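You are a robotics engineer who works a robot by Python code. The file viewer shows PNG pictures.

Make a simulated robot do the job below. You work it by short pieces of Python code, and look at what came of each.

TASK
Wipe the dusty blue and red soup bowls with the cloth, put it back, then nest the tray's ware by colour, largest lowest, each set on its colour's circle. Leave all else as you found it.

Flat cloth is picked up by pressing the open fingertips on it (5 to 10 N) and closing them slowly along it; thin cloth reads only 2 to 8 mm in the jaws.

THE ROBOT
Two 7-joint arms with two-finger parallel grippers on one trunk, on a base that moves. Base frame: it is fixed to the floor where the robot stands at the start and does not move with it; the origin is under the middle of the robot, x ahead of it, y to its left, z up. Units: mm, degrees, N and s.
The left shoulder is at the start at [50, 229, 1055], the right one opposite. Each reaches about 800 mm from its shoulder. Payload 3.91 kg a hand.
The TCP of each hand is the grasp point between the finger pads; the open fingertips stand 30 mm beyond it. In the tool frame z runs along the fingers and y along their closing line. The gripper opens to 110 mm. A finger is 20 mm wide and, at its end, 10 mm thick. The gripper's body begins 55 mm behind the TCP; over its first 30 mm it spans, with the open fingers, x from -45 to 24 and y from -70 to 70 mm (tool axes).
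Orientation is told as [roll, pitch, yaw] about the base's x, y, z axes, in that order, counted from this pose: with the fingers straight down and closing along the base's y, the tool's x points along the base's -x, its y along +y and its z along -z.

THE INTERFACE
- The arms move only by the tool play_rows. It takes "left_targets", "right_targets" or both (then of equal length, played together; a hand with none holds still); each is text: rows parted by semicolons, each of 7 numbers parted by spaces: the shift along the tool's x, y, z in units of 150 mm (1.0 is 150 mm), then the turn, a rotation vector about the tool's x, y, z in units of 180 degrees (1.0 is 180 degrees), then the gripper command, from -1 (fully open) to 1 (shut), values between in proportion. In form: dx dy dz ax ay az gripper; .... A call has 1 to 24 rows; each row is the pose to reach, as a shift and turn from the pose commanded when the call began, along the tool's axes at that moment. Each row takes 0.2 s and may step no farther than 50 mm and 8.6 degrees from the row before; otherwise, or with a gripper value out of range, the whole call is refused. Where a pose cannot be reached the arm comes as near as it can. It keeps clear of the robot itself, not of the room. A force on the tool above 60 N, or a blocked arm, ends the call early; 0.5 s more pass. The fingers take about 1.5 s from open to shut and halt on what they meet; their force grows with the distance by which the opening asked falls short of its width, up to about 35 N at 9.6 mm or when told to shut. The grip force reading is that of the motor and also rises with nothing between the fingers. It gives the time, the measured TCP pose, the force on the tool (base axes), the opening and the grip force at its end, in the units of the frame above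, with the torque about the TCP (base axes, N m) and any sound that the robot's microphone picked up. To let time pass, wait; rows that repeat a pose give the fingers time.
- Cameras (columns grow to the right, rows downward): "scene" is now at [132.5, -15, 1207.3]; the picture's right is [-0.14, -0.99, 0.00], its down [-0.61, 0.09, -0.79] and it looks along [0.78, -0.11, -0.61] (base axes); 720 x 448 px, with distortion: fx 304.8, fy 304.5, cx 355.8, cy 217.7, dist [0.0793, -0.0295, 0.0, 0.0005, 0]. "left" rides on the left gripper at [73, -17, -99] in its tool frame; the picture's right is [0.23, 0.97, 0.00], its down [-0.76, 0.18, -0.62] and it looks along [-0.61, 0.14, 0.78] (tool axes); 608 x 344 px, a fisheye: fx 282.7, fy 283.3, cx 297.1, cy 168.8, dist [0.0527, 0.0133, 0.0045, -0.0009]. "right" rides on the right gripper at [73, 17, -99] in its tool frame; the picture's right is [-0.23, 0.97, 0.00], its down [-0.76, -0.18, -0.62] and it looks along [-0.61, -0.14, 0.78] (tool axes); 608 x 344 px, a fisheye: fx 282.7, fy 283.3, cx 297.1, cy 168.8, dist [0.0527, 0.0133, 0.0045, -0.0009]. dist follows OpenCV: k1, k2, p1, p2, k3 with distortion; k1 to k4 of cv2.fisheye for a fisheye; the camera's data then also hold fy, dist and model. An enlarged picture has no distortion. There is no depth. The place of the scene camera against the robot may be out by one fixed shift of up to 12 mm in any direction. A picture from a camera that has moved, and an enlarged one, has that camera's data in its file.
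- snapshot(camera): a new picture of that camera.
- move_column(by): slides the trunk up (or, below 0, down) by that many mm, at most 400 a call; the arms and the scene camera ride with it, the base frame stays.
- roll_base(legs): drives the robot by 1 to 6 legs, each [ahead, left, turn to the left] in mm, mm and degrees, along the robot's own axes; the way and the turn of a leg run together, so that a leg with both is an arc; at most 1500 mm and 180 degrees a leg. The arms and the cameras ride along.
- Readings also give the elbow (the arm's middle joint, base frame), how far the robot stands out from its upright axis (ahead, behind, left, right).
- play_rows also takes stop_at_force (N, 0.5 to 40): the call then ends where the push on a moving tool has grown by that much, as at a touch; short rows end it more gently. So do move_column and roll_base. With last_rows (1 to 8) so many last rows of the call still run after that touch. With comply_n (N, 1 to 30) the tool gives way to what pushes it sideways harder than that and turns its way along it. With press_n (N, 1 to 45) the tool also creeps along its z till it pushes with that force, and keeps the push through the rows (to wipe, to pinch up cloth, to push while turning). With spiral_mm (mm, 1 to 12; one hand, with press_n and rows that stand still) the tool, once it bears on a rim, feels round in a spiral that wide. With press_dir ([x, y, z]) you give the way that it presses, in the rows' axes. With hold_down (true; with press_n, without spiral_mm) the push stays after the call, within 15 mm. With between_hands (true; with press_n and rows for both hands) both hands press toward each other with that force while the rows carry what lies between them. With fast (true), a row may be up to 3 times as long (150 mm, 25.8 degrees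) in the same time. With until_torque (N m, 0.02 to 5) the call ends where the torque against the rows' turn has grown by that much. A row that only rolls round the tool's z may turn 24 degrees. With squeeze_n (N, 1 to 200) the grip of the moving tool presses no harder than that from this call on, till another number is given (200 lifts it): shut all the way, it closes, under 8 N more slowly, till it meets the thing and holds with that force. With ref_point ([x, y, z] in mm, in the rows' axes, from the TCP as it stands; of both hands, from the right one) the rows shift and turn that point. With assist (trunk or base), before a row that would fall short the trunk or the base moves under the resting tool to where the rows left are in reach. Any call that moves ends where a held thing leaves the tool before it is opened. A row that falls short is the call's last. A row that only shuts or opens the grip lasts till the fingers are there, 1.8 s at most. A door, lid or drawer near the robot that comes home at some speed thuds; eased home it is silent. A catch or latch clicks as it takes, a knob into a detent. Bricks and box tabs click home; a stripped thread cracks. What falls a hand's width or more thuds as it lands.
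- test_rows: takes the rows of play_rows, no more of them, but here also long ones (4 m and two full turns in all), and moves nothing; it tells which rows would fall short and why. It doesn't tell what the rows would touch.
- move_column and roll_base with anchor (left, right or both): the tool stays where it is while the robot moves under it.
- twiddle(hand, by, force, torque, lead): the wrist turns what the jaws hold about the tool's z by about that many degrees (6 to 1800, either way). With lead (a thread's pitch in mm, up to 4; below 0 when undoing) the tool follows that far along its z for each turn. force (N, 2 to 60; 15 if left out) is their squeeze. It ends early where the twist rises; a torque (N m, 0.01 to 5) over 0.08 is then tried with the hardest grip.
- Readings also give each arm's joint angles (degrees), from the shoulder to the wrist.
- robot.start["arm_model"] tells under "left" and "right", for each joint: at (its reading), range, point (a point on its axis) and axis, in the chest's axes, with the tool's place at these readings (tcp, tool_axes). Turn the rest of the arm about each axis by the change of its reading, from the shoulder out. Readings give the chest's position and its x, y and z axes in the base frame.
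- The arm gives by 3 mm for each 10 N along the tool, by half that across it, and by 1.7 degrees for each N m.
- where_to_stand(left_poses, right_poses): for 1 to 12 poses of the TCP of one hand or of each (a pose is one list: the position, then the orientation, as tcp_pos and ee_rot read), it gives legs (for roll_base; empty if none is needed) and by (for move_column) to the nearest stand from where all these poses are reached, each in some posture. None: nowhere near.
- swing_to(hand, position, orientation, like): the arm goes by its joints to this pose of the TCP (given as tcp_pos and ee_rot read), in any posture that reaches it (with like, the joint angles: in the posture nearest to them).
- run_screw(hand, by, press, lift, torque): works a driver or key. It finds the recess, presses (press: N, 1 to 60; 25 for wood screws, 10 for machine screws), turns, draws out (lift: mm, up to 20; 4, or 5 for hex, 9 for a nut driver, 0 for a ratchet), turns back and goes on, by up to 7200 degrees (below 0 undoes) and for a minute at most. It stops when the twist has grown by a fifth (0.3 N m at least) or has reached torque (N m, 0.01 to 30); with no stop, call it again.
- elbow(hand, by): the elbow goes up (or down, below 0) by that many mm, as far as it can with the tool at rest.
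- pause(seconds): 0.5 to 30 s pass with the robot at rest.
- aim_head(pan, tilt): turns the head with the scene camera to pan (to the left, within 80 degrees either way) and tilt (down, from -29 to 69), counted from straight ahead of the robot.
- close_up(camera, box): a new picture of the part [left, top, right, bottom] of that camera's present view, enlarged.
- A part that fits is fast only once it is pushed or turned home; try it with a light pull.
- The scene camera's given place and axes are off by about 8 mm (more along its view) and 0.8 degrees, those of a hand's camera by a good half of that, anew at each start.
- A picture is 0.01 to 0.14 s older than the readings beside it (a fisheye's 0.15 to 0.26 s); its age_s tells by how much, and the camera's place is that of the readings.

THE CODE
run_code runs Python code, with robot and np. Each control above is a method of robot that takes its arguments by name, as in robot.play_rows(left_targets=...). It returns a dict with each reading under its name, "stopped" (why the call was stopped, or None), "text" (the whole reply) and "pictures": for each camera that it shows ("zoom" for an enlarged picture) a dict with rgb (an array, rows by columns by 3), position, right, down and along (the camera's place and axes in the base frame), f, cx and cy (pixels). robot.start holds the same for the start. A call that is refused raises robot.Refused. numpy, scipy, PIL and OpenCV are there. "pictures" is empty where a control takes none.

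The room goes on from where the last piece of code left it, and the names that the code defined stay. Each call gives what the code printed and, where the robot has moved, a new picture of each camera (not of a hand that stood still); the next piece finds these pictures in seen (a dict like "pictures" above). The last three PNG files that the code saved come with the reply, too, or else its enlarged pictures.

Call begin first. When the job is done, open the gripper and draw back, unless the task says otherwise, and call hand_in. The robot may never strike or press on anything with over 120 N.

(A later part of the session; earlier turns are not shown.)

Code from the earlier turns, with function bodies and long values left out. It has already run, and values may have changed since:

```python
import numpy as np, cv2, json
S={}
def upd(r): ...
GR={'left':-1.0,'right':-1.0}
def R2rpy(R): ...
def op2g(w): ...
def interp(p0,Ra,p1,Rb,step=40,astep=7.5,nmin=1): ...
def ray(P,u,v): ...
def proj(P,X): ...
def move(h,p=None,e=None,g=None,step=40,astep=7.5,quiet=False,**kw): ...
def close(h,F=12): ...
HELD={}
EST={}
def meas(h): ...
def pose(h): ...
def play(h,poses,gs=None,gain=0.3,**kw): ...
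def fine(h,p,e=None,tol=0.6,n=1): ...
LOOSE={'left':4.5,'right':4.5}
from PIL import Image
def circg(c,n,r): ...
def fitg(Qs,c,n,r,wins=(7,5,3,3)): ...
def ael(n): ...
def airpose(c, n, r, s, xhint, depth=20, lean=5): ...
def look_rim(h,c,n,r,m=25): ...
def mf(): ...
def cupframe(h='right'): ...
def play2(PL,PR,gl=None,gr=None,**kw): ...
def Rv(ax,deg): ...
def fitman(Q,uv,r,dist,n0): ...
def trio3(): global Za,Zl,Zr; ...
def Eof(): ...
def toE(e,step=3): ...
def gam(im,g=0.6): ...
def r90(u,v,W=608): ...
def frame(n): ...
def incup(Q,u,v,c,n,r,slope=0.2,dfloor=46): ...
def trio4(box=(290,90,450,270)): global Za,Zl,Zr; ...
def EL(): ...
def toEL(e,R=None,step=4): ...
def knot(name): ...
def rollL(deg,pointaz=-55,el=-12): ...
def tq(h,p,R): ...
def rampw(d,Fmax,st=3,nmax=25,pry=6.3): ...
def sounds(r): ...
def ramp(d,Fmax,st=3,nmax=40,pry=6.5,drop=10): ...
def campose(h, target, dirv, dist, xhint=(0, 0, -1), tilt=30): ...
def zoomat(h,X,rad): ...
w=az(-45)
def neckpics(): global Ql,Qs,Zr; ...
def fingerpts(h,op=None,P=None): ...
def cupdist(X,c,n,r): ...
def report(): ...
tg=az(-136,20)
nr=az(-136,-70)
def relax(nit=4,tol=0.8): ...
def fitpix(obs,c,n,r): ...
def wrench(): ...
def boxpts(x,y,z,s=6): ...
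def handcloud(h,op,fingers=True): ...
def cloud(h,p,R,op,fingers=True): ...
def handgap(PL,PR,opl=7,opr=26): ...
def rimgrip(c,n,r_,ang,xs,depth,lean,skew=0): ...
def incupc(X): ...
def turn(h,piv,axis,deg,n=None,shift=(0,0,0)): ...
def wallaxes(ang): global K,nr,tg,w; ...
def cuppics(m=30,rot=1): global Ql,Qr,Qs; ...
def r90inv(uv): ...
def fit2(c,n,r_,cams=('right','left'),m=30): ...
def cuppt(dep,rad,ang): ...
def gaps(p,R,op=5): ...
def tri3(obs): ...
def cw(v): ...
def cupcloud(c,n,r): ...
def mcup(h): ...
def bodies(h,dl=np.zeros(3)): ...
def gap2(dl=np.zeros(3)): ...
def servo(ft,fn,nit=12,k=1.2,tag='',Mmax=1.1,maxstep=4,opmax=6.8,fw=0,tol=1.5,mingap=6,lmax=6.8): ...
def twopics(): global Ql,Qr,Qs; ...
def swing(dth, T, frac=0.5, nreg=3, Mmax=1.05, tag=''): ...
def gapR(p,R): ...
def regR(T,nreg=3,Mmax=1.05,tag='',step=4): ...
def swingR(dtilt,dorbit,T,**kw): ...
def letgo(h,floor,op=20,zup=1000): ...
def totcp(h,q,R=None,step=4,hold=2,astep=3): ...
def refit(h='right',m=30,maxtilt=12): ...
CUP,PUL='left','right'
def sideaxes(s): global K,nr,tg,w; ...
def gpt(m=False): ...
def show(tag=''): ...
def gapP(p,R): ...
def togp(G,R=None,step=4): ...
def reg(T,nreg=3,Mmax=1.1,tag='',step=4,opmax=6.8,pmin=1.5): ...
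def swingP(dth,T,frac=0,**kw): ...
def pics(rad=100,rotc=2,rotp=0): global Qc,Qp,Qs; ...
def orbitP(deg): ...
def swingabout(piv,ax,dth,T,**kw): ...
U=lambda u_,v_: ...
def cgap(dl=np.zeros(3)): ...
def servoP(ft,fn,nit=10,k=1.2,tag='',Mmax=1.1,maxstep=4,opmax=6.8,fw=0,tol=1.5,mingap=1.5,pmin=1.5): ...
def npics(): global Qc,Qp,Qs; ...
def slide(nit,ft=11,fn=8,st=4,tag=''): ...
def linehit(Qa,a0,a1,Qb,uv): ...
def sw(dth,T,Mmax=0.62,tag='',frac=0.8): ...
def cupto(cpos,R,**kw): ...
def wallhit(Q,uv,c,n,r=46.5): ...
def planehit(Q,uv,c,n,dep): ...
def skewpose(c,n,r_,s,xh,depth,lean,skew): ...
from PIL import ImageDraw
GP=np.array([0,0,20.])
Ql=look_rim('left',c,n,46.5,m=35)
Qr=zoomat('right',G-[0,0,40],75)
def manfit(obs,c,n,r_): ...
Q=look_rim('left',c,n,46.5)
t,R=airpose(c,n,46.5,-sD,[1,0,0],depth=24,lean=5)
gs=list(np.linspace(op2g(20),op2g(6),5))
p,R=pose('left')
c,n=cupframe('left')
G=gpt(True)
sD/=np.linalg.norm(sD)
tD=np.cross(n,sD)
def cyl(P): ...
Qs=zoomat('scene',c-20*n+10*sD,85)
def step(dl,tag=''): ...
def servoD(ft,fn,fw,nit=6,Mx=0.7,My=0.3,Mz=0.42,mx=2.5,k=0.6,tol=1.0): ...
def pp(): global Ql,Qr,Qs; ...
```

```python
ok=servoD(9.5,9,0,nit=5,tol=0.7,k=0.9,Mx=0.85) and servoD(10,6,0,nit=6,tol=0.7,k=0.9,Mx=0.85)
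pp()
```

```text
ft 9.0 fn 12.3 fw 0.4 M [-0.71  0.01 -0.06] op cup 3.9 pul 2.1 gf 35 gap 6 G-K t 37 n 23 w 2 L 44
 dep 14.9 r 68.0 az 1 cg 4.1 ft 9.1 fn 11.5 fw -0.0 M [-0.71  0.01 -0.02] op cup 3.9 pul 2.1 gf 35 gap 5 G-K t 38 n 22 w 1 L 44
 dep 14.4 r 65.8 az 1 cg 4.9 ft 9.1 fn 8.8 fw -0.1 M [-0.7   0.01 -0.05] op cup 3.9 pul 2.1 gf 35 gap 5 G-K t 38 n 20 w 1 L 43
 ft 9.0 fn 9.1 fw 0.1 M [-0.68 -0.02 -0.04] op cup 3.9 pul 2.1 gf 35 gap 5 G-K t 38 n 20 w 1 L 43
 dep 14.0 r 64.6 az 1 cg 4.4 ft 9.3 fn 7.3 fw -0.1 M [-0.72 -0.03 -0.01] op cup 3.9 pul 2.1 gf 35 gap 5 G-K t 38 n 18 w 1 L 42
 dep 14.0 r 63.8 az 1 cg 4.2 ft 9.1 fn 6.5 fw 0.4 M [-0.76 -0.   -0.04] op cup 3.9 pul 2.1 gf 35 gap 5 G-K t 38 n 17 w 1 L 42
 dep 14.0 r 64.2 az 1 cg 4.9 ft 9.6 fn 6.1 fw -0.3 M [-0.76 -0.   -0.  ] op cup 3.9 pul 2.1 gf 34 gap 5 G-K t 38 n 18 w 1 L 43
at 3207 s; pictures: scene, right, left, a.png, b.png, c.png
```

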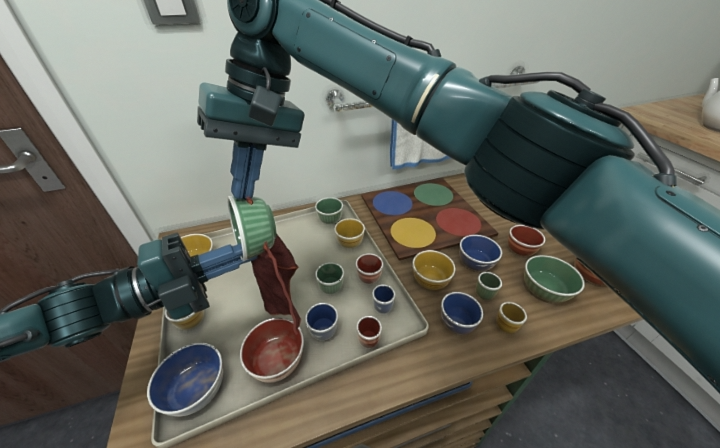

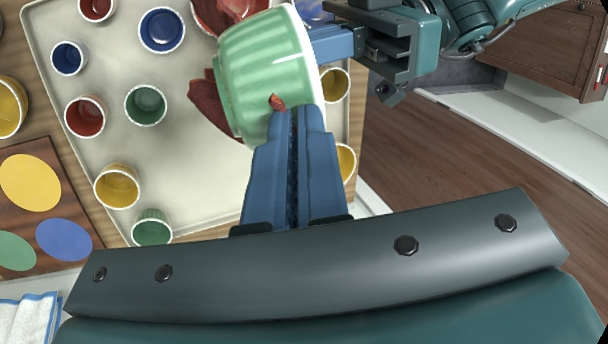

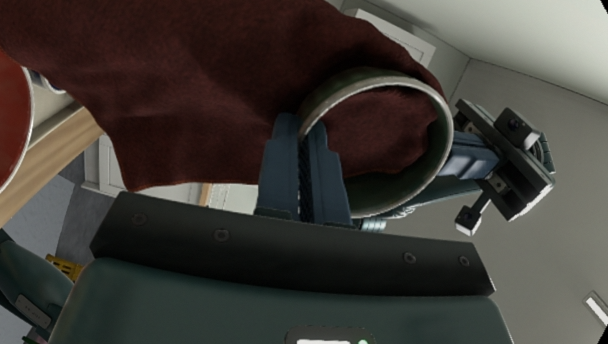

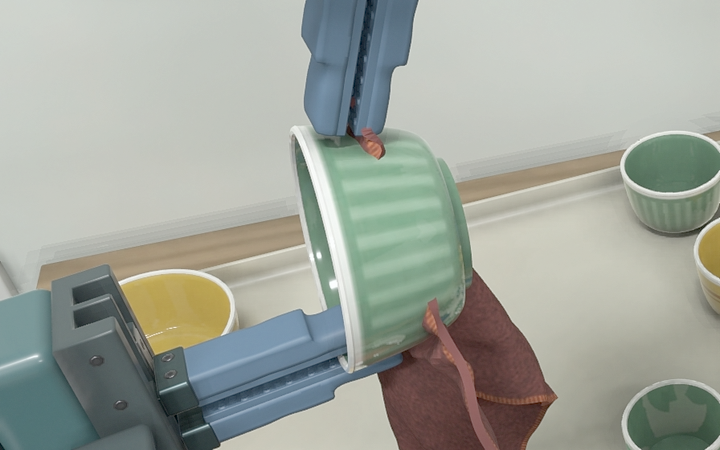

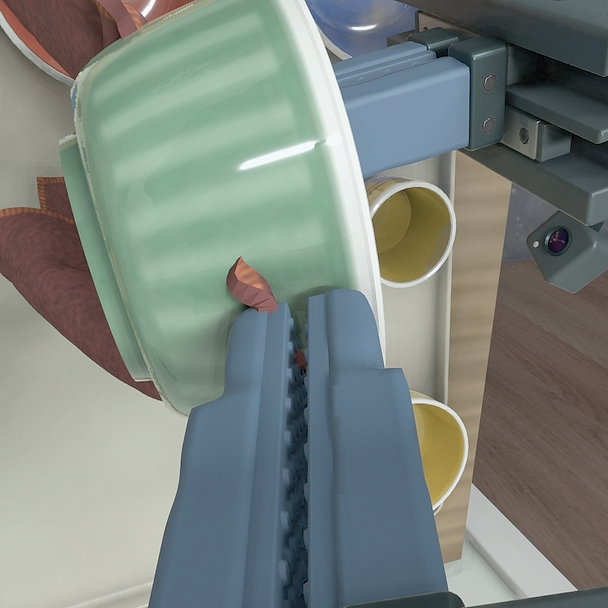

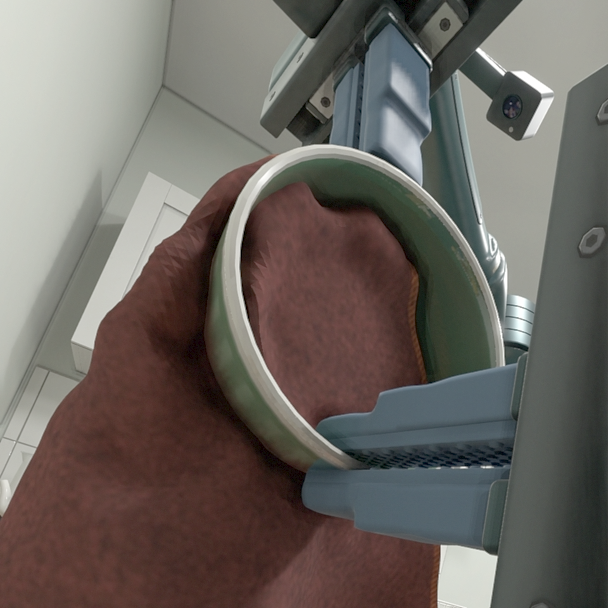

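```python
ok=servoD(10.5,9,3.5,nit=6,tol=0.7,k=0.9,Mx=0.92,Mz=0.45) and servoD(11.8,9,3.5,nit=5,tol=0.6,k=0.9,Mx=0.95,Mz=0.45)
pp()
```

```text
ft 9.7 fn 6.1 fw -0.2 M [-0.8  -0.02  0.01] op cup 3.9 pul 2.1 gf 35 gap 5 G-K t 39 n 18 w 1 L 43
 dep 12.7 r 65.7 az 1 cg 4.2 ft 10.0 fn 7.5 fw 0.9 M [-0.8  -0.   -0.11] op cup 3.9 pul 2.1 gf 35 gap 5 G-K t 40 n 19 w 1 L 44
 dep 11.9 r 66.0 az 4 cg 3.7 ft 10.3 fn 8.3 fw 1.9 M [-0.83  0.06 -0.21] op cup 4.0 pul 2.1 gf 34 gap 4 G-K t 40 n 19 w 4 L 45
 dep 12.1 r 66.0 az 4 cg 3.2 ft 10.5 fn 8.5 fw 2.2 M [-0.82  0.04 -0.17] op cup 4.0 pul 2.1 gf 35 gap 3 G-K t 40 n 19 w 5 L 45
 dep 13.8 r 67.1 az 6 cg 4.0 ft 10.3 fn 9.0 fw 3.0 M [-0.81  0.1  -0.22] op cup 4.0 pul 2.1 gf 35 gap 4 G-K t 39 n 20 w 7 L 44
 ft 10.4 fn 9.1 fw 2.3 M [-0.79  0.11 -0.21] op cup 4.0 pul 2.1 gf 36 gap 4 G-K t 39 n 20 w 7 L 44
 dep 9.9 r 65.7 az 7 cg 1.9 ft 10.7 fn 8.9 fw 2.9 M [-0.82  0.1  -0.17] op cup 4.0 pul 2.1 gf 35 gap 3 G-K t 42 n 18 w 8 L 47
 dep 10.1 r 66.7 az 7 cg 2.5 ft 11.4 fn 9.7 fw 3.0 M [-0.82  0.11 -0.22] op cup 3.9 pul 2.1 gf 35 gap 3 G-K t 42 n 19 w 8 L 47
 dep 11.2 r 66.8 az 7 cg 4.5 ft 10.9 fn 8.5 fw 3.5 M [-0.87  0.1  -0.25] op cup 3.9 pul 2.1 gf 36 gap 5 G-K t 41 n 19 w 8 L 46
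 dep 10.8 r 65.9 az 8 cg 3.0 ft 11.3 fn 9.2 fw 3.3 M [-0.87  0.09 -0.27] op cup 4.0 pul 2.1 gf 35 gap 4 G-K t 41 n 18 w 9 L 46
at 3222 s; pictures: scene, right, a.png, b.png, c.png
```

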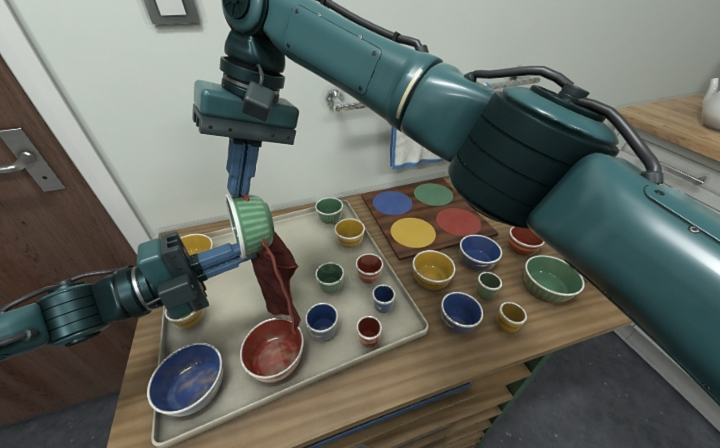

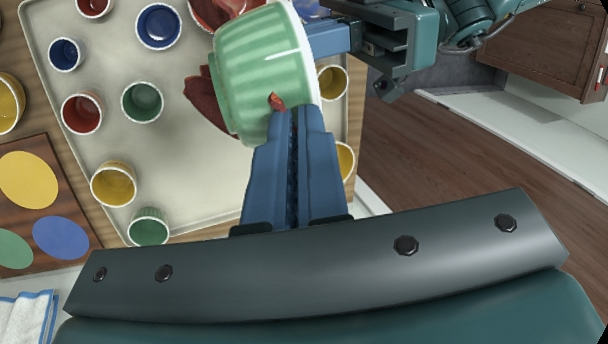

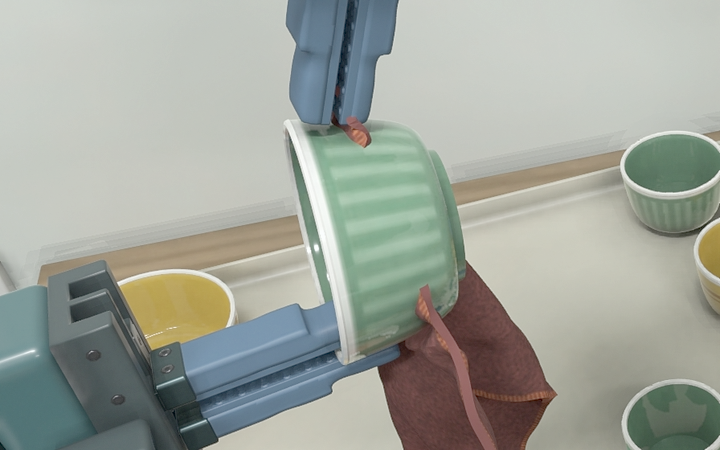

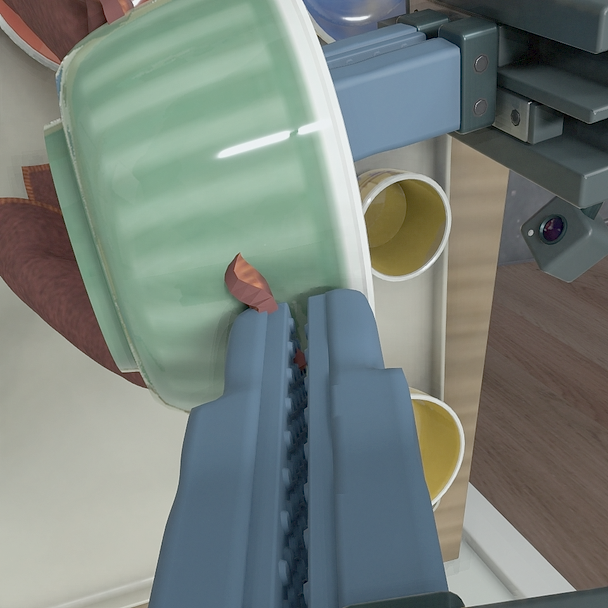

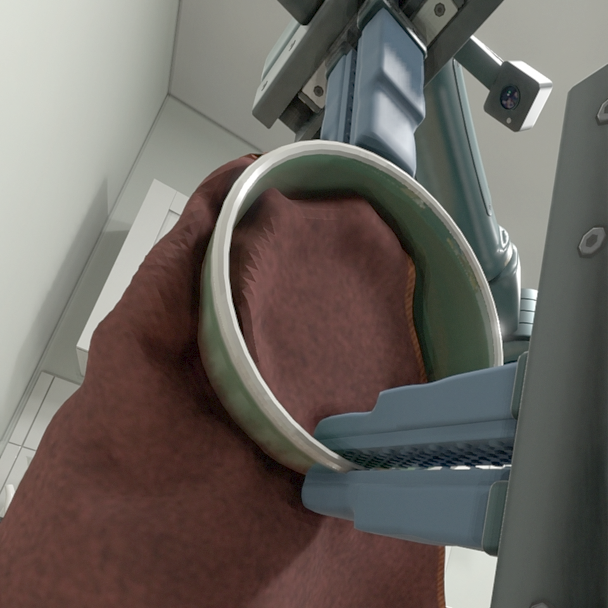

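```python
f,M=show()
for i in range(9):
    dl=tg*2.0+nr*np.clip((9-f@nr)*0.6,-1.5,1.5)+w*np.clip((3-f@w)*0.6,-1.5,1.5)
    f,M=step(dl)
    if abs(M[0])>1.15 or S['left_opening']>6.0 or S['right_opening']<1.2: print('limit'); break
pp()
```

```text
ft 11.3 fn 9.6 fw 3.6 M [-0.87  0.15 -0.21] op cup 4.0 pul 2.1 gf 36 gap 4 G-K t 42 n 18 w 9 L 46
 dep 8.6 r 67.2 az 8 cg 4.1 ft 11.9 fn 9.3 fw 3.2 M [-0.86  0.09 -0.24] op cup 4.2 pul 2.1 gf 35 gap 5 G-K t 44 n 19 w 9 L 49
 dep 6.5 r 66.4 az 7 cg 3.0 ft 12.3 fn 9.7 fw 3.2 M [-0.88  0.09 -0.26] op cup 4.5 pul 2.1 gf 35 gap 3 G-K t 46 n 18 w 8 L 50
 dep 5.0 r 67.8 az 6 cg 4.1 ft 12.4 fn 9.4 fw 3.2 M [-0.94  0.07 -0.24] op cup 4.7 pul 2.1 gf 35 gap 4 G-K t 48 n 19 w 8 L 52
 dep 3.2 r 66.6 az 7 cg 2.5 ft 12.5 fn 10.2 fw 3.3 M [-0.9   0.09 -0.22] op cup 5.1 pul 2.1 gf 35 gap 3 G-K t 49 n 18 w 8 L 53
 dep 0.0 r 67.4 az 7 cg 2.7 ft 13.5 fn 10.3 fw 3.5 M [-0.9   0.11 -0.24] op cup 5.3 pul 2.1 gf 35 gap 4 G-K t 52 n 18 w 8 L 56
 dep -1.7 r 66.6 az 6 cg 1.8 ft 13.6 fn 10.0 fw 3.7 M [-0.95  0.1  -0.24] op cup 5.8 pul 2.1 gf 35 gap 2 G-K t 54 n 17 w 7 L 57
 dep -4.6 r 66.6 az 7 cg 0.9 ft 14.0 fn 9.7 fw 3.4 M [-0.98  0.03 -0.26] op cup 6.2 pul 2.1 gf 35 gap 2 G-K t 57 n 16 w 8 L 60
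limit
at 3234 s; pictures: scene, right, a.png, b.png, c.png
```

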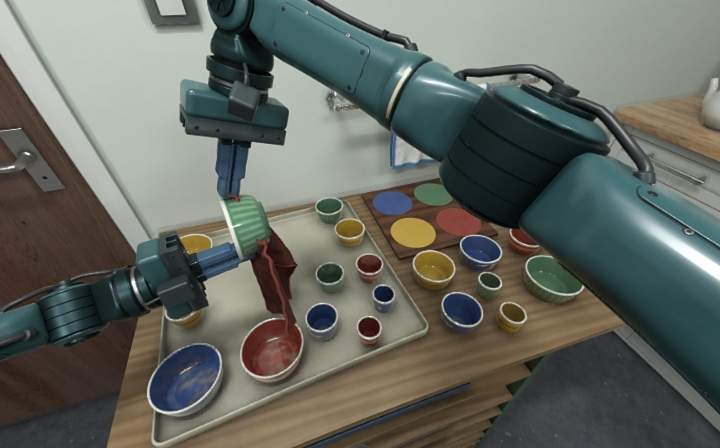

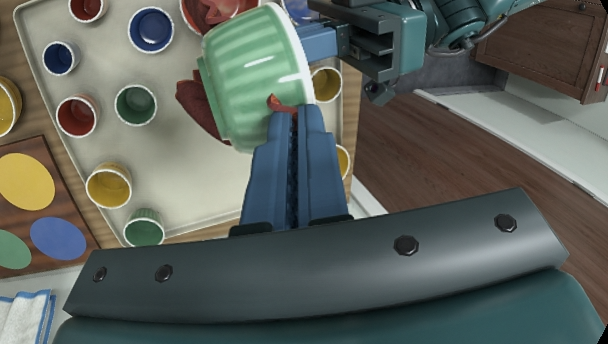

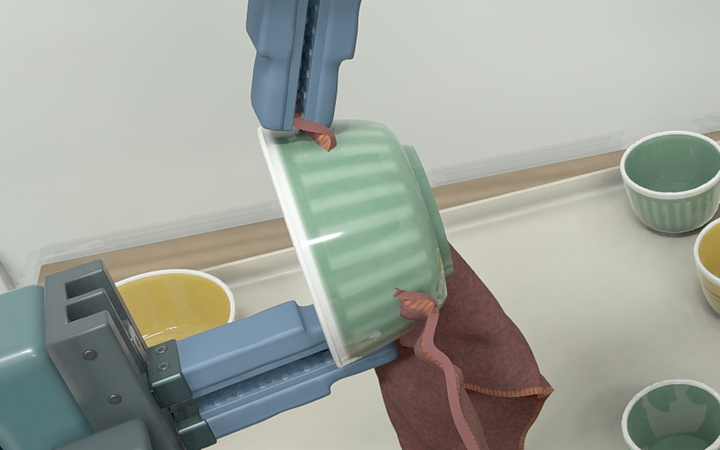

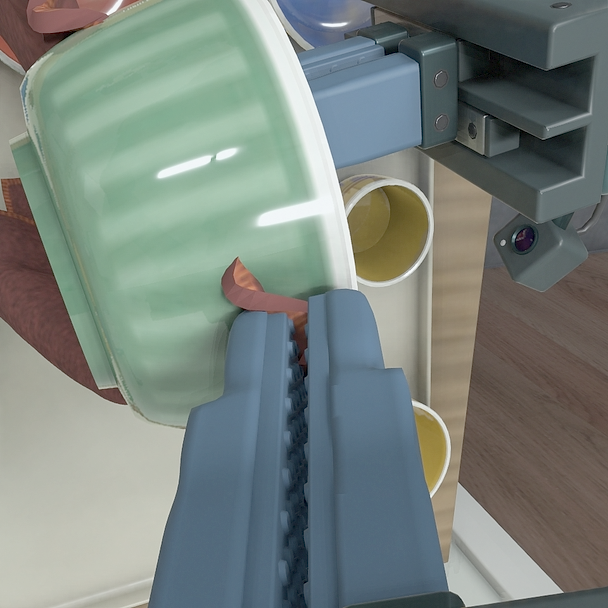

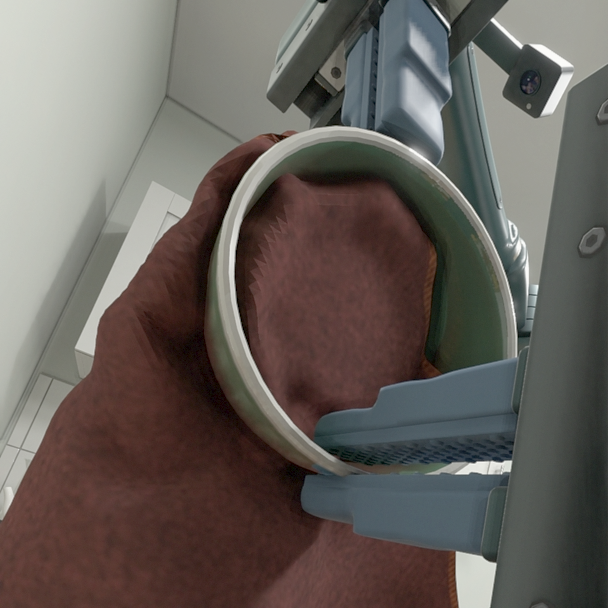

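```python
ok=servoD(6,8,1,nit=6,tol=1.2,k=1.5,mx=4,Mx=9,Mz=9,My=9); ok=servoD(0,6,0,nit=6,tol=1.0,k=1.2,mx=4,Mx=9,Mz=9,My=9)
refit('left',maxtilt=15); c,n=cupframe('left'); p,R=pose('left')
G=gpt(True); sD=G-c; sD-=n*(sD@n); sD/=np.linalg.norm(sD); tD=np.cross(n,sD); sideaxes(sD)
print('tip',cyl(p+30*R[:,2]),'D',cyl(G))
f,M=show()
for i in range(9):
    dl=-tg*2.5+nr*np.clip((8-f@nr)*0.6,-2,2)+w*np.clip((0-f@w)*0.6,-1.5,1.5)
    f,M=step(dl)
    if abs(M[0])>0.9 or S['left_opening']>6.0 or S['right_opening']<1.2: print('limit'); break
pp()
```

```text
ft 14.1 fn 9.4 fw 3.1 M [-0.95  0.06 -0.27] op cup 6.2 pul 2.1 gf 35 gap 2 G-K t 57 n 16 w 8 L 60
 dep 0.4 r 65.3 az 6 cg 1.2 ft 12.0 fn 8.4 fw 3.3 M [-0.81  0.03 -0.23] op cup 5.9 pul 2.1 gf 35 gap 2 G-K t 52 n 16 w 7 L 55
 dep 2.9 r 64.8 az 4 cg 3.5 ft 10.8 fn 6.7 fw 1.7 M [-0.81  0.06 -0.13] op cup 5.4 pul 2.1 gf 35 gap 4 G-K t 49 n 16 w 5 L 52
 dep 8.5 r 65.4 az 4 cg 4.8 ft 10.7 fn 6.8 fw 1.9 M [-0.82  0.03 -0.15] op cup 4.5 pul 2.1 gf 36 gap 5 G-K t 44 n 18 w 4 L 47
 dep 9.8 r 65.0 az 3 cg 4.7 ft 9.7 fn 7.4 fw 1.4 M [-0.75 -0.03 -0.08] op cup 3.7 pul 2.2 gf 35 gap 5 G-K t 42 n 18 w 3 L 46
 dep 13.5 r 64.6 az 2 cg 4.8 ft 8.0 fn 7.0 fw 0.9 M [-0.63  0.02 -0.1 ] op cup 3.5 pul 2.2 gf 35 gap 5 G-K t 39 n 18 w 2 L 43
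 dep 15.8 r 66.3 az 2 cg 6.4 ft 6.8 fn 7.8 fw 1.3 M [-0.51  0.03 -0.09] op cup 3.4 pul 2.2 gf 35 gap 6 G-K t 36 n 20 w 3 L 42
 ft 6.4 fn 7.6 fw 1.4 M [-0.52  0.04 -0.09] op cup 3.4 pul 2.2 gf 35 gap 6 G-K t 36 n 20 w 3 L 42
 dep 17.2 r 65.6 az 1 cg 4.4 ft 4.7 fn 7.5 fw 1.4 M [-0.34  0.04 -0.08] op cup 3.4 pul 2.2 gf 35 gap 5 G-K t 35 n 20 w 2 L 41
 dep 21.4 r 63.9 az 1 cg 4.2 ft 2.4 fn 5.6 fw 0.7 M [-0.18  0.02 -0.06] op cup 3.3 pul 2.2 gf 36 gap 4 G-K t 30 n 19 w 1 L 36
 dep 23.7 r 63.1 az 1 cg 5.6 ft 1.5 fn 6.2 fw -0.2 M [-0.08 -0.04  0.04] op cup 3.3 pul 2.2 gf 35 gap 6 G-K t 28 n 19 w 1 L 33
 dep 24.4 r 62.3 az 1 cg 5.5 ft 0.9 fn 5.5 fw 0.0 M [-0.03  0.03  0.03] op cup 3.3 pul 2.2 gf 35 gap 6 G-K t 27 n 18 w 1 L 33
 dep 26.2 r 62.5 az -0 cg 6.0 ft 0.5 fn 6.0 fw 0.0 M [ 0.03 -0.01  0.03] op cup 3.3 pul 2.2 gf 35 gap 6 G-K t 26 n 19 w -0 L 32
refit left shift 1.0 tilt 2.4 52 0.05
tip dep 25.4 r 40.7 az -179 D dep 26.5 r 63.0 az 0
 ft 0.5 fn 6.0 fw 0.2 M [0.03 0.   0.04] op cup 3.3 pul 2.2 gf 35 gap 7 G-K t 25 n 19 w -0 L 32
 dep 30.4 r 61.9 az 1 cg 6.4 ft -0.5 fn 6.2 fw -0.6 M [0.07 0.01 0.05] op cup 3.3 pul 2.2 gf 36 gap 6 G-K t 21 n 19 w 1 L 29
 dep 32.3 r 63.0 az 0 cg 6.9 ft -0.9 fn 7.9 fw -0.3 M [ 0.13 -0.03  0.02] op cup 3.3 pul 2.2 gf 35 gap 7 G-K t 20 n 20 w 1 L 28
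 dep 35.2 r 61.7 az 1 cg 6.4 ft -1.4 fn 7.0 fw -0.2 M [ 0.11 -0.02  0.02] op cup 3.3 pul 2.2 gf 35 gap 7 G-K t 17 n 19 w 1 L 26
 dep 36.5 r 61.7 az 2 cg 6.4 ft -1.9 fn 7.9 fw -0.1 M [ 0.13 -0.01  0.06] op cup 3.3 pul 2.2 gf 35 gap 7 G-K t 15 n 20 w 2 L 25
 dep 39.1 r 62.1 az 1 cg 7.4 ft -2.3 fn 7.6 fw -0.2 M [ 0.14 -0.01  0.04] op cup 3.3 pul 2.2 gf 36 gap 7 G-K t 13 n 20 w 0 L 24
 dep 40.9 r 61.1 az 0 cg 5.3 ft -2.9 fn 7.6 fw -0.2 M [0.19 0.02 0.05] op cup 3.3 pul 2.2 gf 35 gap 6 G-K t 11 n 20 w 0 L 23
 dep 42.7 r 61.9 az -0 cg 6.3 ft -3.6 fn 8.4 fw -0.2 M [ 0.31  0.   -0.  ] op cup 3.3 pul 2.2 gf 34 gap 7 G-K t 9 n 21 w -0 L 23
 dep 45.5 r 60.0 az 2 cg 6.0 ft -5.3 fn 8.7 fw 0.7 M [ 0.42 -0.    0.02] op cup 3.4 pul 2.2 gf 35 gap 6 G-K t 6 n 20 w 2 L 21
 dep 46.4 r 61.0 az 1 cg 7.0 ft -6.7 fn 9.2 fw 0.7 M [ 0.49 -0.03 -0.02] op cup 3.4 pul 2.2 gf 35 gap 8 G-K t 6 n 21 w 1 L 22
at 3270 s; pictures: scene, right, left, a.png, b.png, c.png
```

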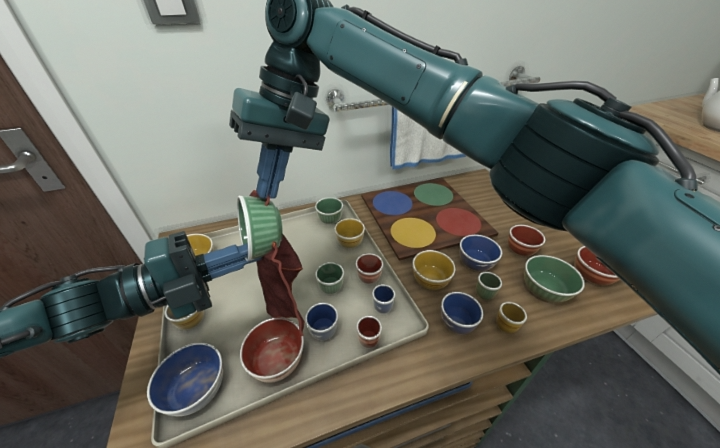

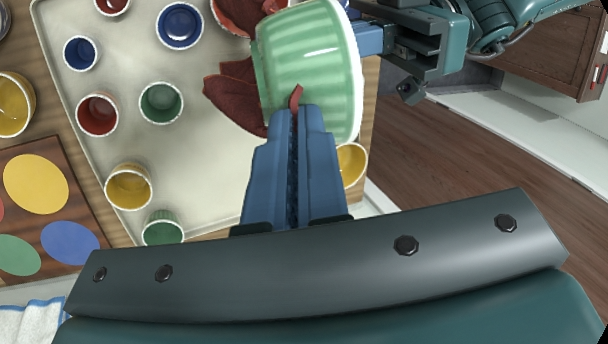

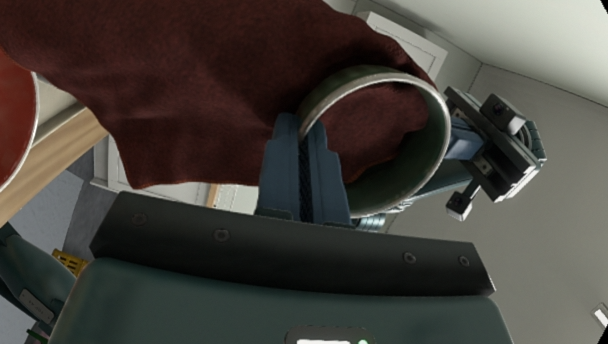

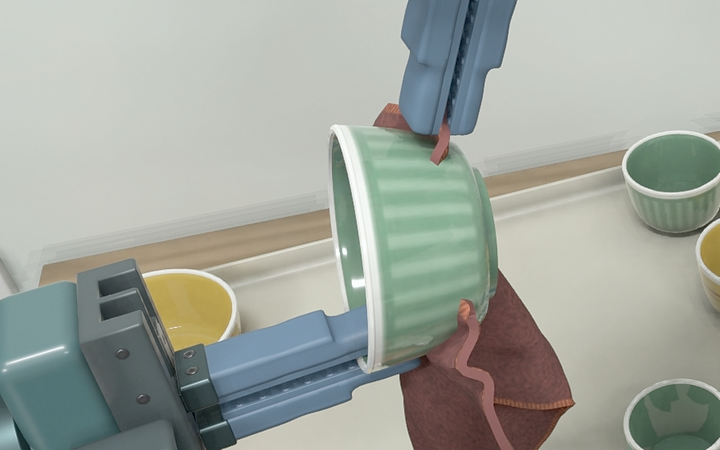

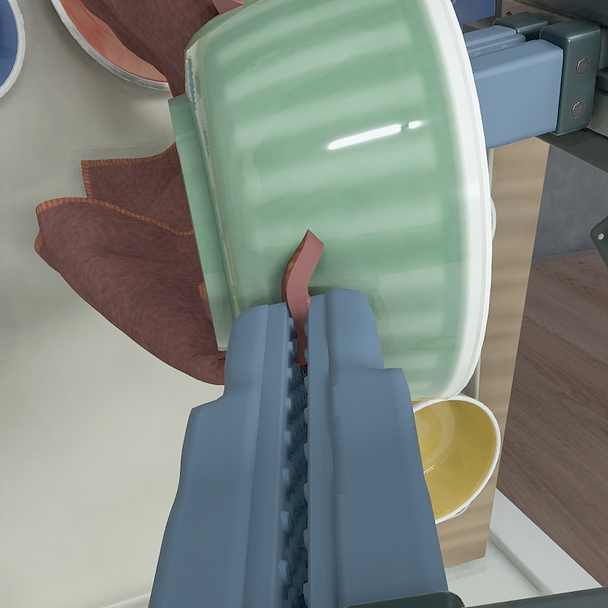

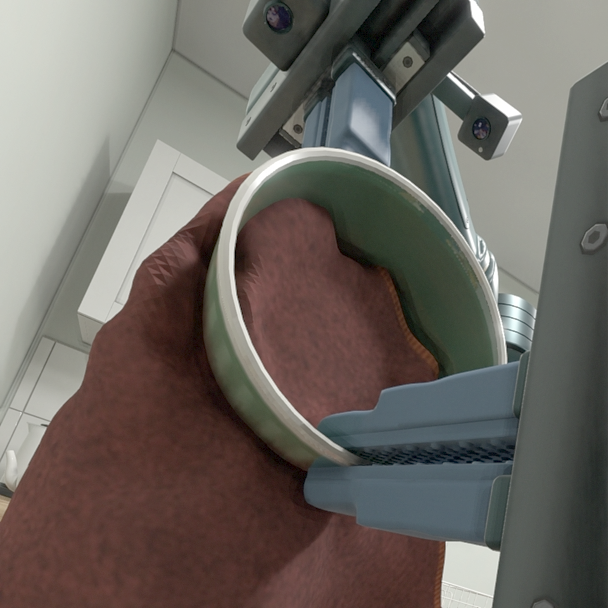

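```python
def psi(): z=pose(PUL)[1][:,2]; return np.degrees(np.arctan2(z@n,-z@sD))
def rotstep(dpsi,P0,dl=np.zeros(3),frac=1.0,tag=''):
    ax=np.cross(sD,-n); p,R=pose(PUL); G=gpt(); Q_=Rv(ax,dpsi); G1=P0+Q_@(G-P0)+dl; R1=Rv(ax,dpsi*frac)@R
    ps=interp(G,R,G1,R1,step=3,astep=4); ps=[(a-b@GP,b) for a,b in ps]; ps+=[ps[-1]]
    r=play(PUL,ps,gain=0)
    if r['stopped'] or 'out of reach' in r['text']: print('STOP/SHORT',r['text'][:200])
    return show2(tag)
def show2(tag=''):
    a,b=mf(); f=a if CUP=='left' else b; p,R=meas(CUP); M=np.array(S[CUP+'_torque'])+np.cross(-0.0125*R[:,2],f); f=f+[0,0,0.9]; Mt=R.T@M
    print(tag,'psi %.0f'%psi(),cyl(gpt(True)),'cg %.1f'%cgap(),'Fr %.1f Fd %.1f Ft %.1f'%(f@sD,-f@n,f@tD),'M',Mt.round(2),'op %.1f %.1f'%(S[CUP+'_opening'],S[PUL+'_opening'])); return f,Mt
P0=c+35*sD-38*n
f,M=show2()
for i in range(7):
    F=np.linalg.norm(f); dl=f/F*np.clip((12-F)*0.6,-2,2.5)-tD*np.clip((f@tD)*0.5,-1,1)
    f,M=rotstep(6,P0,dl,frac=1.4)
    if abs(M[0])>0.95 or S['left_opening']>6.0 or S['right_opening']<1.2: print('limit'); break
pp(); print(S['right_joint angles'])
```

```text
psi 12 dep 46.5 r 61.1 az 1 cg 7.1 Fr 8.2 Fd 8.5 Ft 0.3 M [ 0.51 -0.01  0.06] op 3.4 2.2
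 psi 20 dep 49.4 r 60.6 az 2 cg 4.6 Fr 8.1 Fd 9.1 Ft 0.2 M [ 0.6  -0.03  0.03] op 3.3 2.2
 psi 29 dep 51.0 r 58.7 az 1 cg 4.1 Fr 5.9 Fd 9.9 Ft -0.1 M [0.66 0.01 0.07] op 3.3 2.2
 psi 37 dep 55.3 r 56.3 az 0 cg 1.8 Fr 5.4 Fd 9.3 Ft -0.7 M [ 0.68 -0.03  0.09] op 3.6 2.2
 psi 46 dep 58.1 r 54.1 az 2 cg 0.6 Fr 4.7 Fd 10.0 Ft -0.2 M [ 0.75 -0.04  0.07] op 3.8 2.2
 psi 54 dep 58.1 r 52.7 az 2 cg -1.5 Fr 4.6 Fd 10.7 Ft 0.4 M [ 0.74 -0.01 -0.01] op 3.8 2.2
 psi 62 dep 60.8 r 50.3 az 3 cg -1.0 Fr 4.4 Fd 10.2 Ft 0.2 M [ 0.73 -0.01  0.04] op 4.2 2.2
 psi 71 dep 63.3 r 48.7 az 1 cg -1.4 Fr 2.9 Fd 9.6 Ft 0.0 M [ 0.74 -0.05  0.04] op 4.7 2.2
[61.3, 3.0, -46.1, 54.9, 119.6, -81.0, 13.0]
at 3285 s; pictures: scene, right, a.png, b.png, c.png
```

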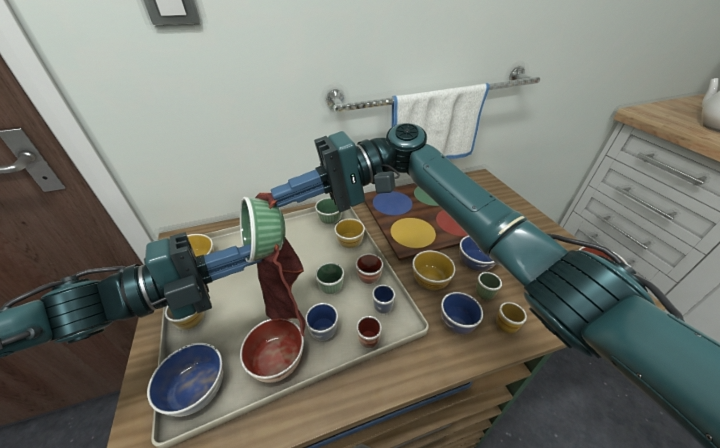

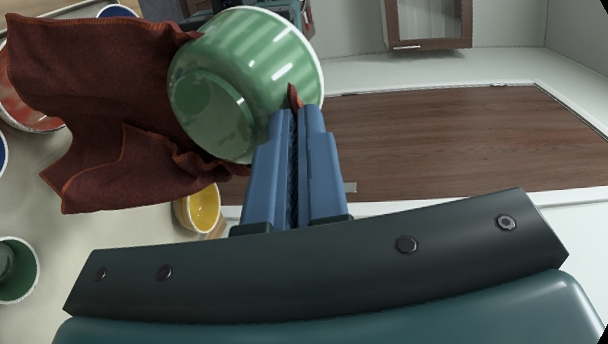

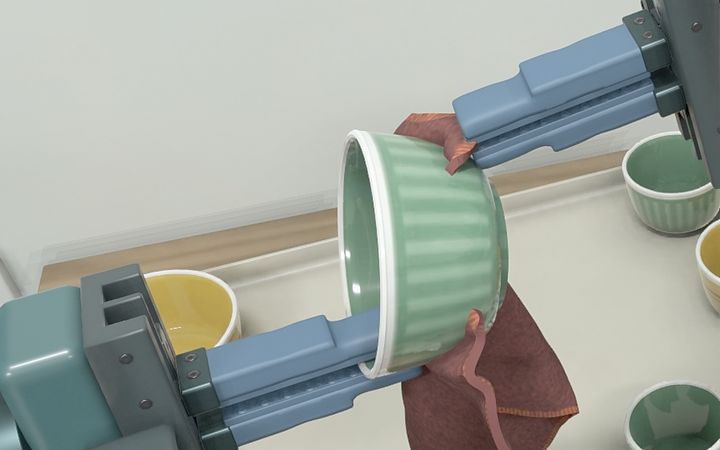

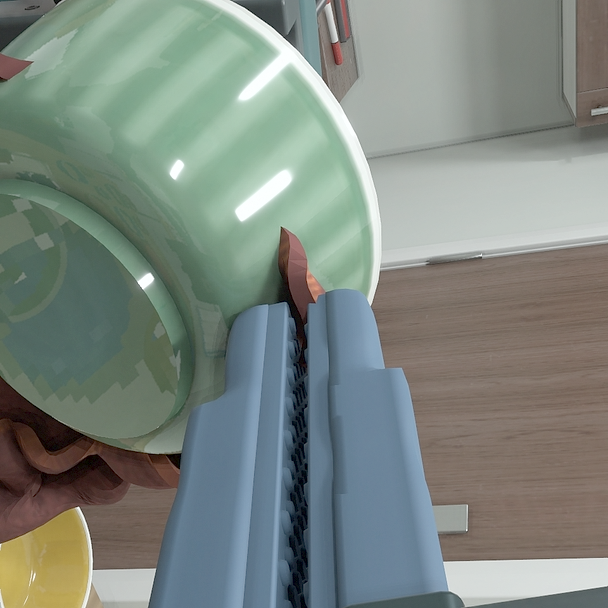

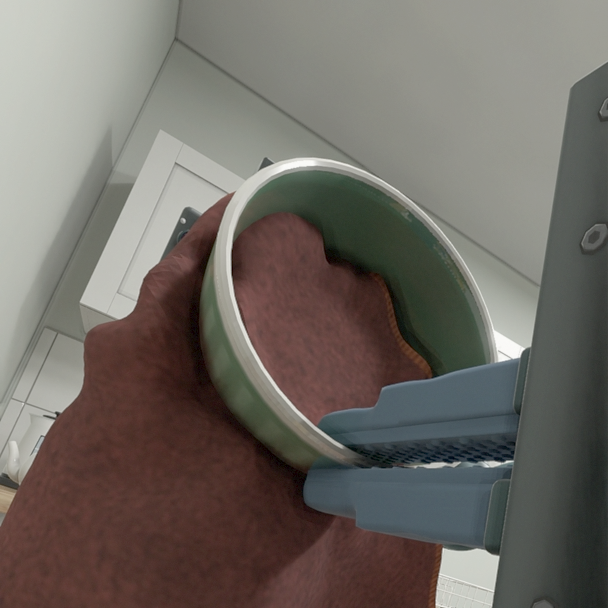

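```python
for i in range(7):
    F=np.linalg.norm(f); dl=f/F*np.clip((7-F)*0.5,-2,2)
    f,M=rotstep(-6,P0,dl,frac=1.4)
ok=servoD(-1,4,0,nit=6,tol=1.0,k=2.0,mx=5,Mx=9,Mz=9,My=9); ok=servoD(0,1.0,0,nit=4,tol=0.7,k=1.0,mx=4,Mx=9,Mz=9,My=9)
refit('left',maxtilt=15); c,n=cupframe('left'); G=gpt(True); sD=G-c; sD-=n*(sD@n); sD/=np.linalg.norm(sD); tD=np.cross(n,sD)
pp()
Qs2=zoomat('scene',c-30*n-90*sD,110); Image.fromarray(gam(Qs2['rgb'])).save('b.png')
```

```text
psi 62 dep 60.8 r 49.9 az 2 cg -1.6 Fr 4.1 Fd 9.5 Ft 0.3 M [ 0.75 -0.05  0.  ] op 4.1 2.2
 psi 54 dep 57.0 r 51.0 az 1 cg -2.8 Fr 3.5 Fd 8.6 Ft 0.2 M [ 0.63 -0.02  0.  ] op 3.8 2.2
 psi 46 dep 55.6 r 54.6 az 2 cg -1.1 Fr 4.4 Fd 7.4 Ft 0.0 M [ 0.55 -0.05  0.06] op 3.4 2.2
 psi 37 dep 53.6 r 55.7 az 2 cg 1.2 Fr 4.0 Fd 6.4 Ft 0.1 M [ 0.46 -0.02  0.04] op 3.5 2.2
 psi 29 dep 50.9 r 57.7 az 1 cg 3.1 Fr 4.2 Fd 6.0 Ft -0.3 M [0.43 0.   0.05] op 3.4 2.2
 psi 20 dep 48.7 r 58.8 az 2 cg 4.9 Fr 4.0 Fd 5.1 Ft 0.0 M [ 0.34 -0.03  0.02] op 3.4 2.2
 psi 12 dep 45.8 r 59.8 az 1 cg 7.4 Fr 4.6 Fd 4.8 Ft -0.3 M [ 0.35 -0.02  0.06] op 3.4 2.2
 ft -3.8 fn 5.2 fw -0.2 M [ 0.33 -0.03  0.04] op cup 3.4 pul 2.2 gf 35 gap 8 G-K t 6 n 19 w 1 L 20
 dep 41.7 r 60.0 az 1 cg 7.9 ft -2.0 fn 2.8 fw -0.5 M [ 0.13 -0.09  0.06] op cup 3.1 pul 2.2 gf 35 gap 8 G-K t 10 n 19 w 1 L 21
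 dep 41.2 r 61.7 az 2 cg 9.6 ft -1.2 fn 3.8 fw 0.4 M [ 0.06 -0.02 -0.06] op cup 3.1 pul 2.2 gf 35 gap 10 G-K t 11 n 20 w 3 L 23
 ft -1.1 fn 3.7 fw 0.7 M [ 0.05 -0.02 -0.03] op cup 3.1 pul 2.2 gf 35 gap 10 G-K t 11 n 21 w 3 L 23
 dep 40.1 r 60.8 az 3 cg 9.1 ft -0.5 fn 1.0 fw 0.2 M [ 0.02 -0.   -0.01] op cup 3.1 pul 2.2 gf 35 gap 9 G-K t 12 n 19 w 3 L 23
refit left shift 0.7 tilt 0.2 57 0.06
at 3307 s; pictures: scene, right, left, a.png, c.png, b.png
```

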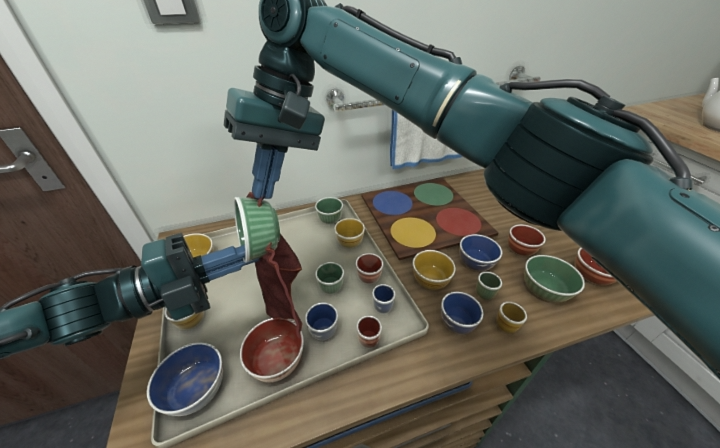

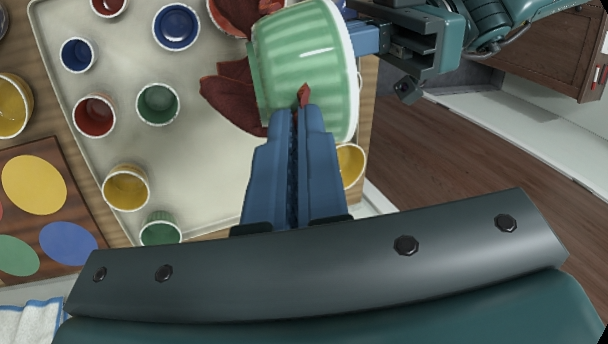

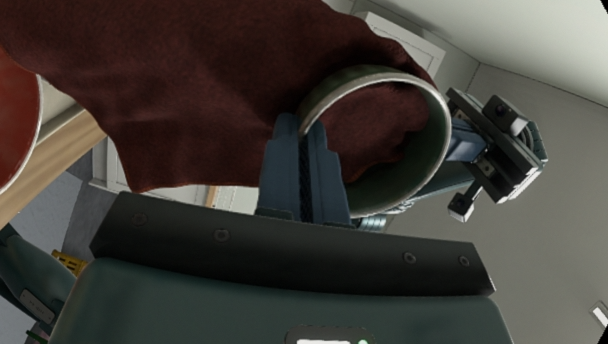

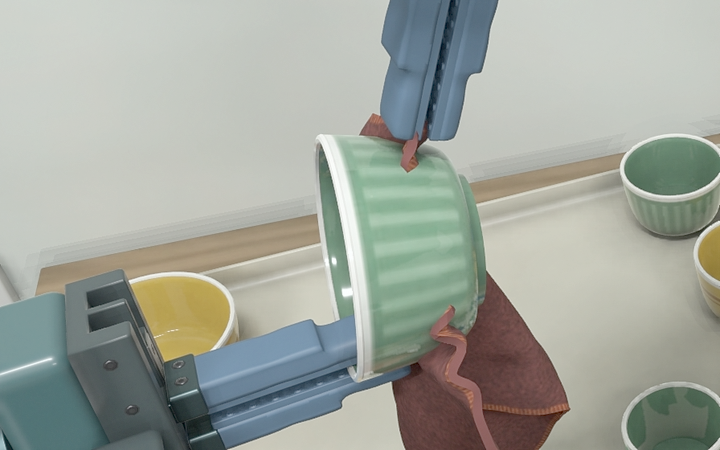

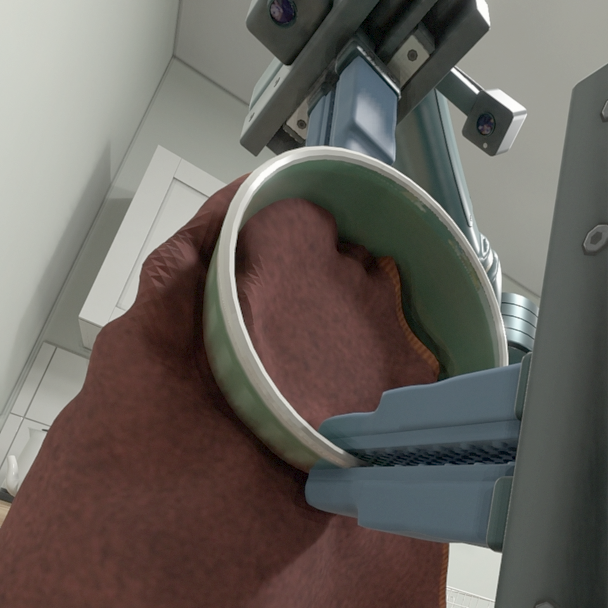

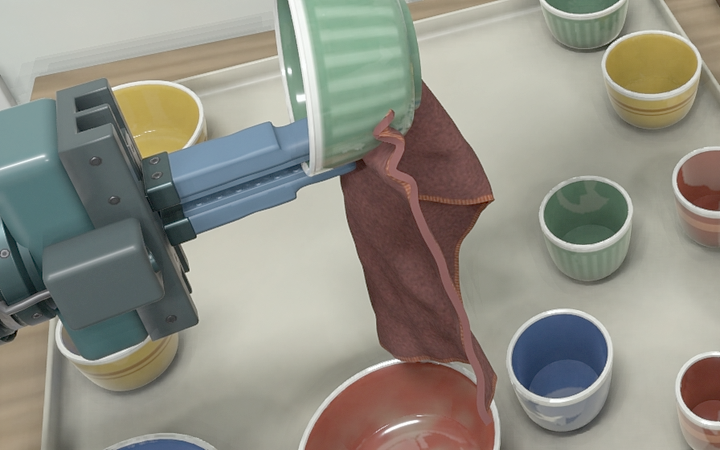

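```python
def outerhit(Q,uv):
    o,d=ray(Q,*uv); ts=np.arange(50,700,0.25); P=o+ts[:,None]*d; v=P-c; dep=-(v@n); rad=np.linalg.norm(v+dep[:,None]*n,axis=1)
    prof=46.5+3.5+np.interp(dep,[0,15,30,40,46,53],[-2,-3.3,-5.8,-9,-13,-25]); i=np.where((dep>0)&(dep<52)&(rad<prof))[0][0]; return cyl(P[i])
print('C exit',outerhit(Qs,(447,312)),'D exit',outerhit(Qs,(408,168)))
LOOSE['left']=7; LOOSE['right']=4.5
for h in ['left','right']: EST[h]=meas(h)
pl,Rl=pose('left'); gs=list(np.linspace(1,op2g(3),2))+list(np.linspace(op2g(4),op2g(22),8)); play('left',[(pl,Rl)]*len(gs),gs,gain=0); GR['left']=op2g(22); HELD['left']=None
r=move('left',pl-Rl[:,2]*52,Rl,step=6)
t,R=airpose(c,n,46.5,np.cos(np.radians(-135))*sD+np.sin(np.radians(-135))*tD,Rl[:,0],depth=30,lean=6); print(R2rpy(R),R[:,0])
r=move('left',t-R[:,2]*58,R,step=10,astep=6); print(S['left_joint angles']); upd(robot.pause(seconds=1))
Q=look_rim('left',c,n,46.5,m=30); c1,n1,N,e=fitg([Q],c,n,46.5,wins=(20,14,10,7,5,3)); print(c,ael(n),c1,ael(n1),N,e)
Z=Image.fromarray(gam(Q['rgb'])); dr=ImageDraw.Draw(Z)
for u,v in proj(Q,circg(c1,n1,46.5)): dr.ellipse([u-1,v-1,u+1,v+1],fill=(255,0,0))
Z.save('a.png')
Qs=zoomat('scene',c-15*n,85); Z=Image.fromarray(gam(Qs['rgb'])); dr=ImageDraw.Draw(Z)
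for u,v in proj(Qs,circg(c1,n1,46.5)): dr.ellipse([u-1,v-1,u+1,v+1],fill=(255,0,0))
Z.save('b.png')
```

```text
C exit dep 37.1 r 41.7 az -95 D exit dep 32.0 r 43.5 az -15
left p=[642.2, 16.2, 1013.4] rot=[89.2, -7.0, -171.0] F=[0.5, -0.5, 0.1] open=22.4 gf=0.2
[  78.62  -54.31 -160.25] [ 0.55  0.2  -0.81]
left p=[610.8, 12.3, 1036.2] rot=[78.6, -54.4, -160.2] F=[0.2, 0.0, 0.4] open=22.4 gf=0.1
[46.4, 86.5, -78.3, 122.6, 21.9, 25.7, 7.2]
[ 659.8   -45.43 1055.61] [95.5 10. ] [ 661.21  -55.77 1049.84] [101.9   3.5] 65 0.11157230432740306
at 3314 s; pictures: scene, left, a.png, b.png
```

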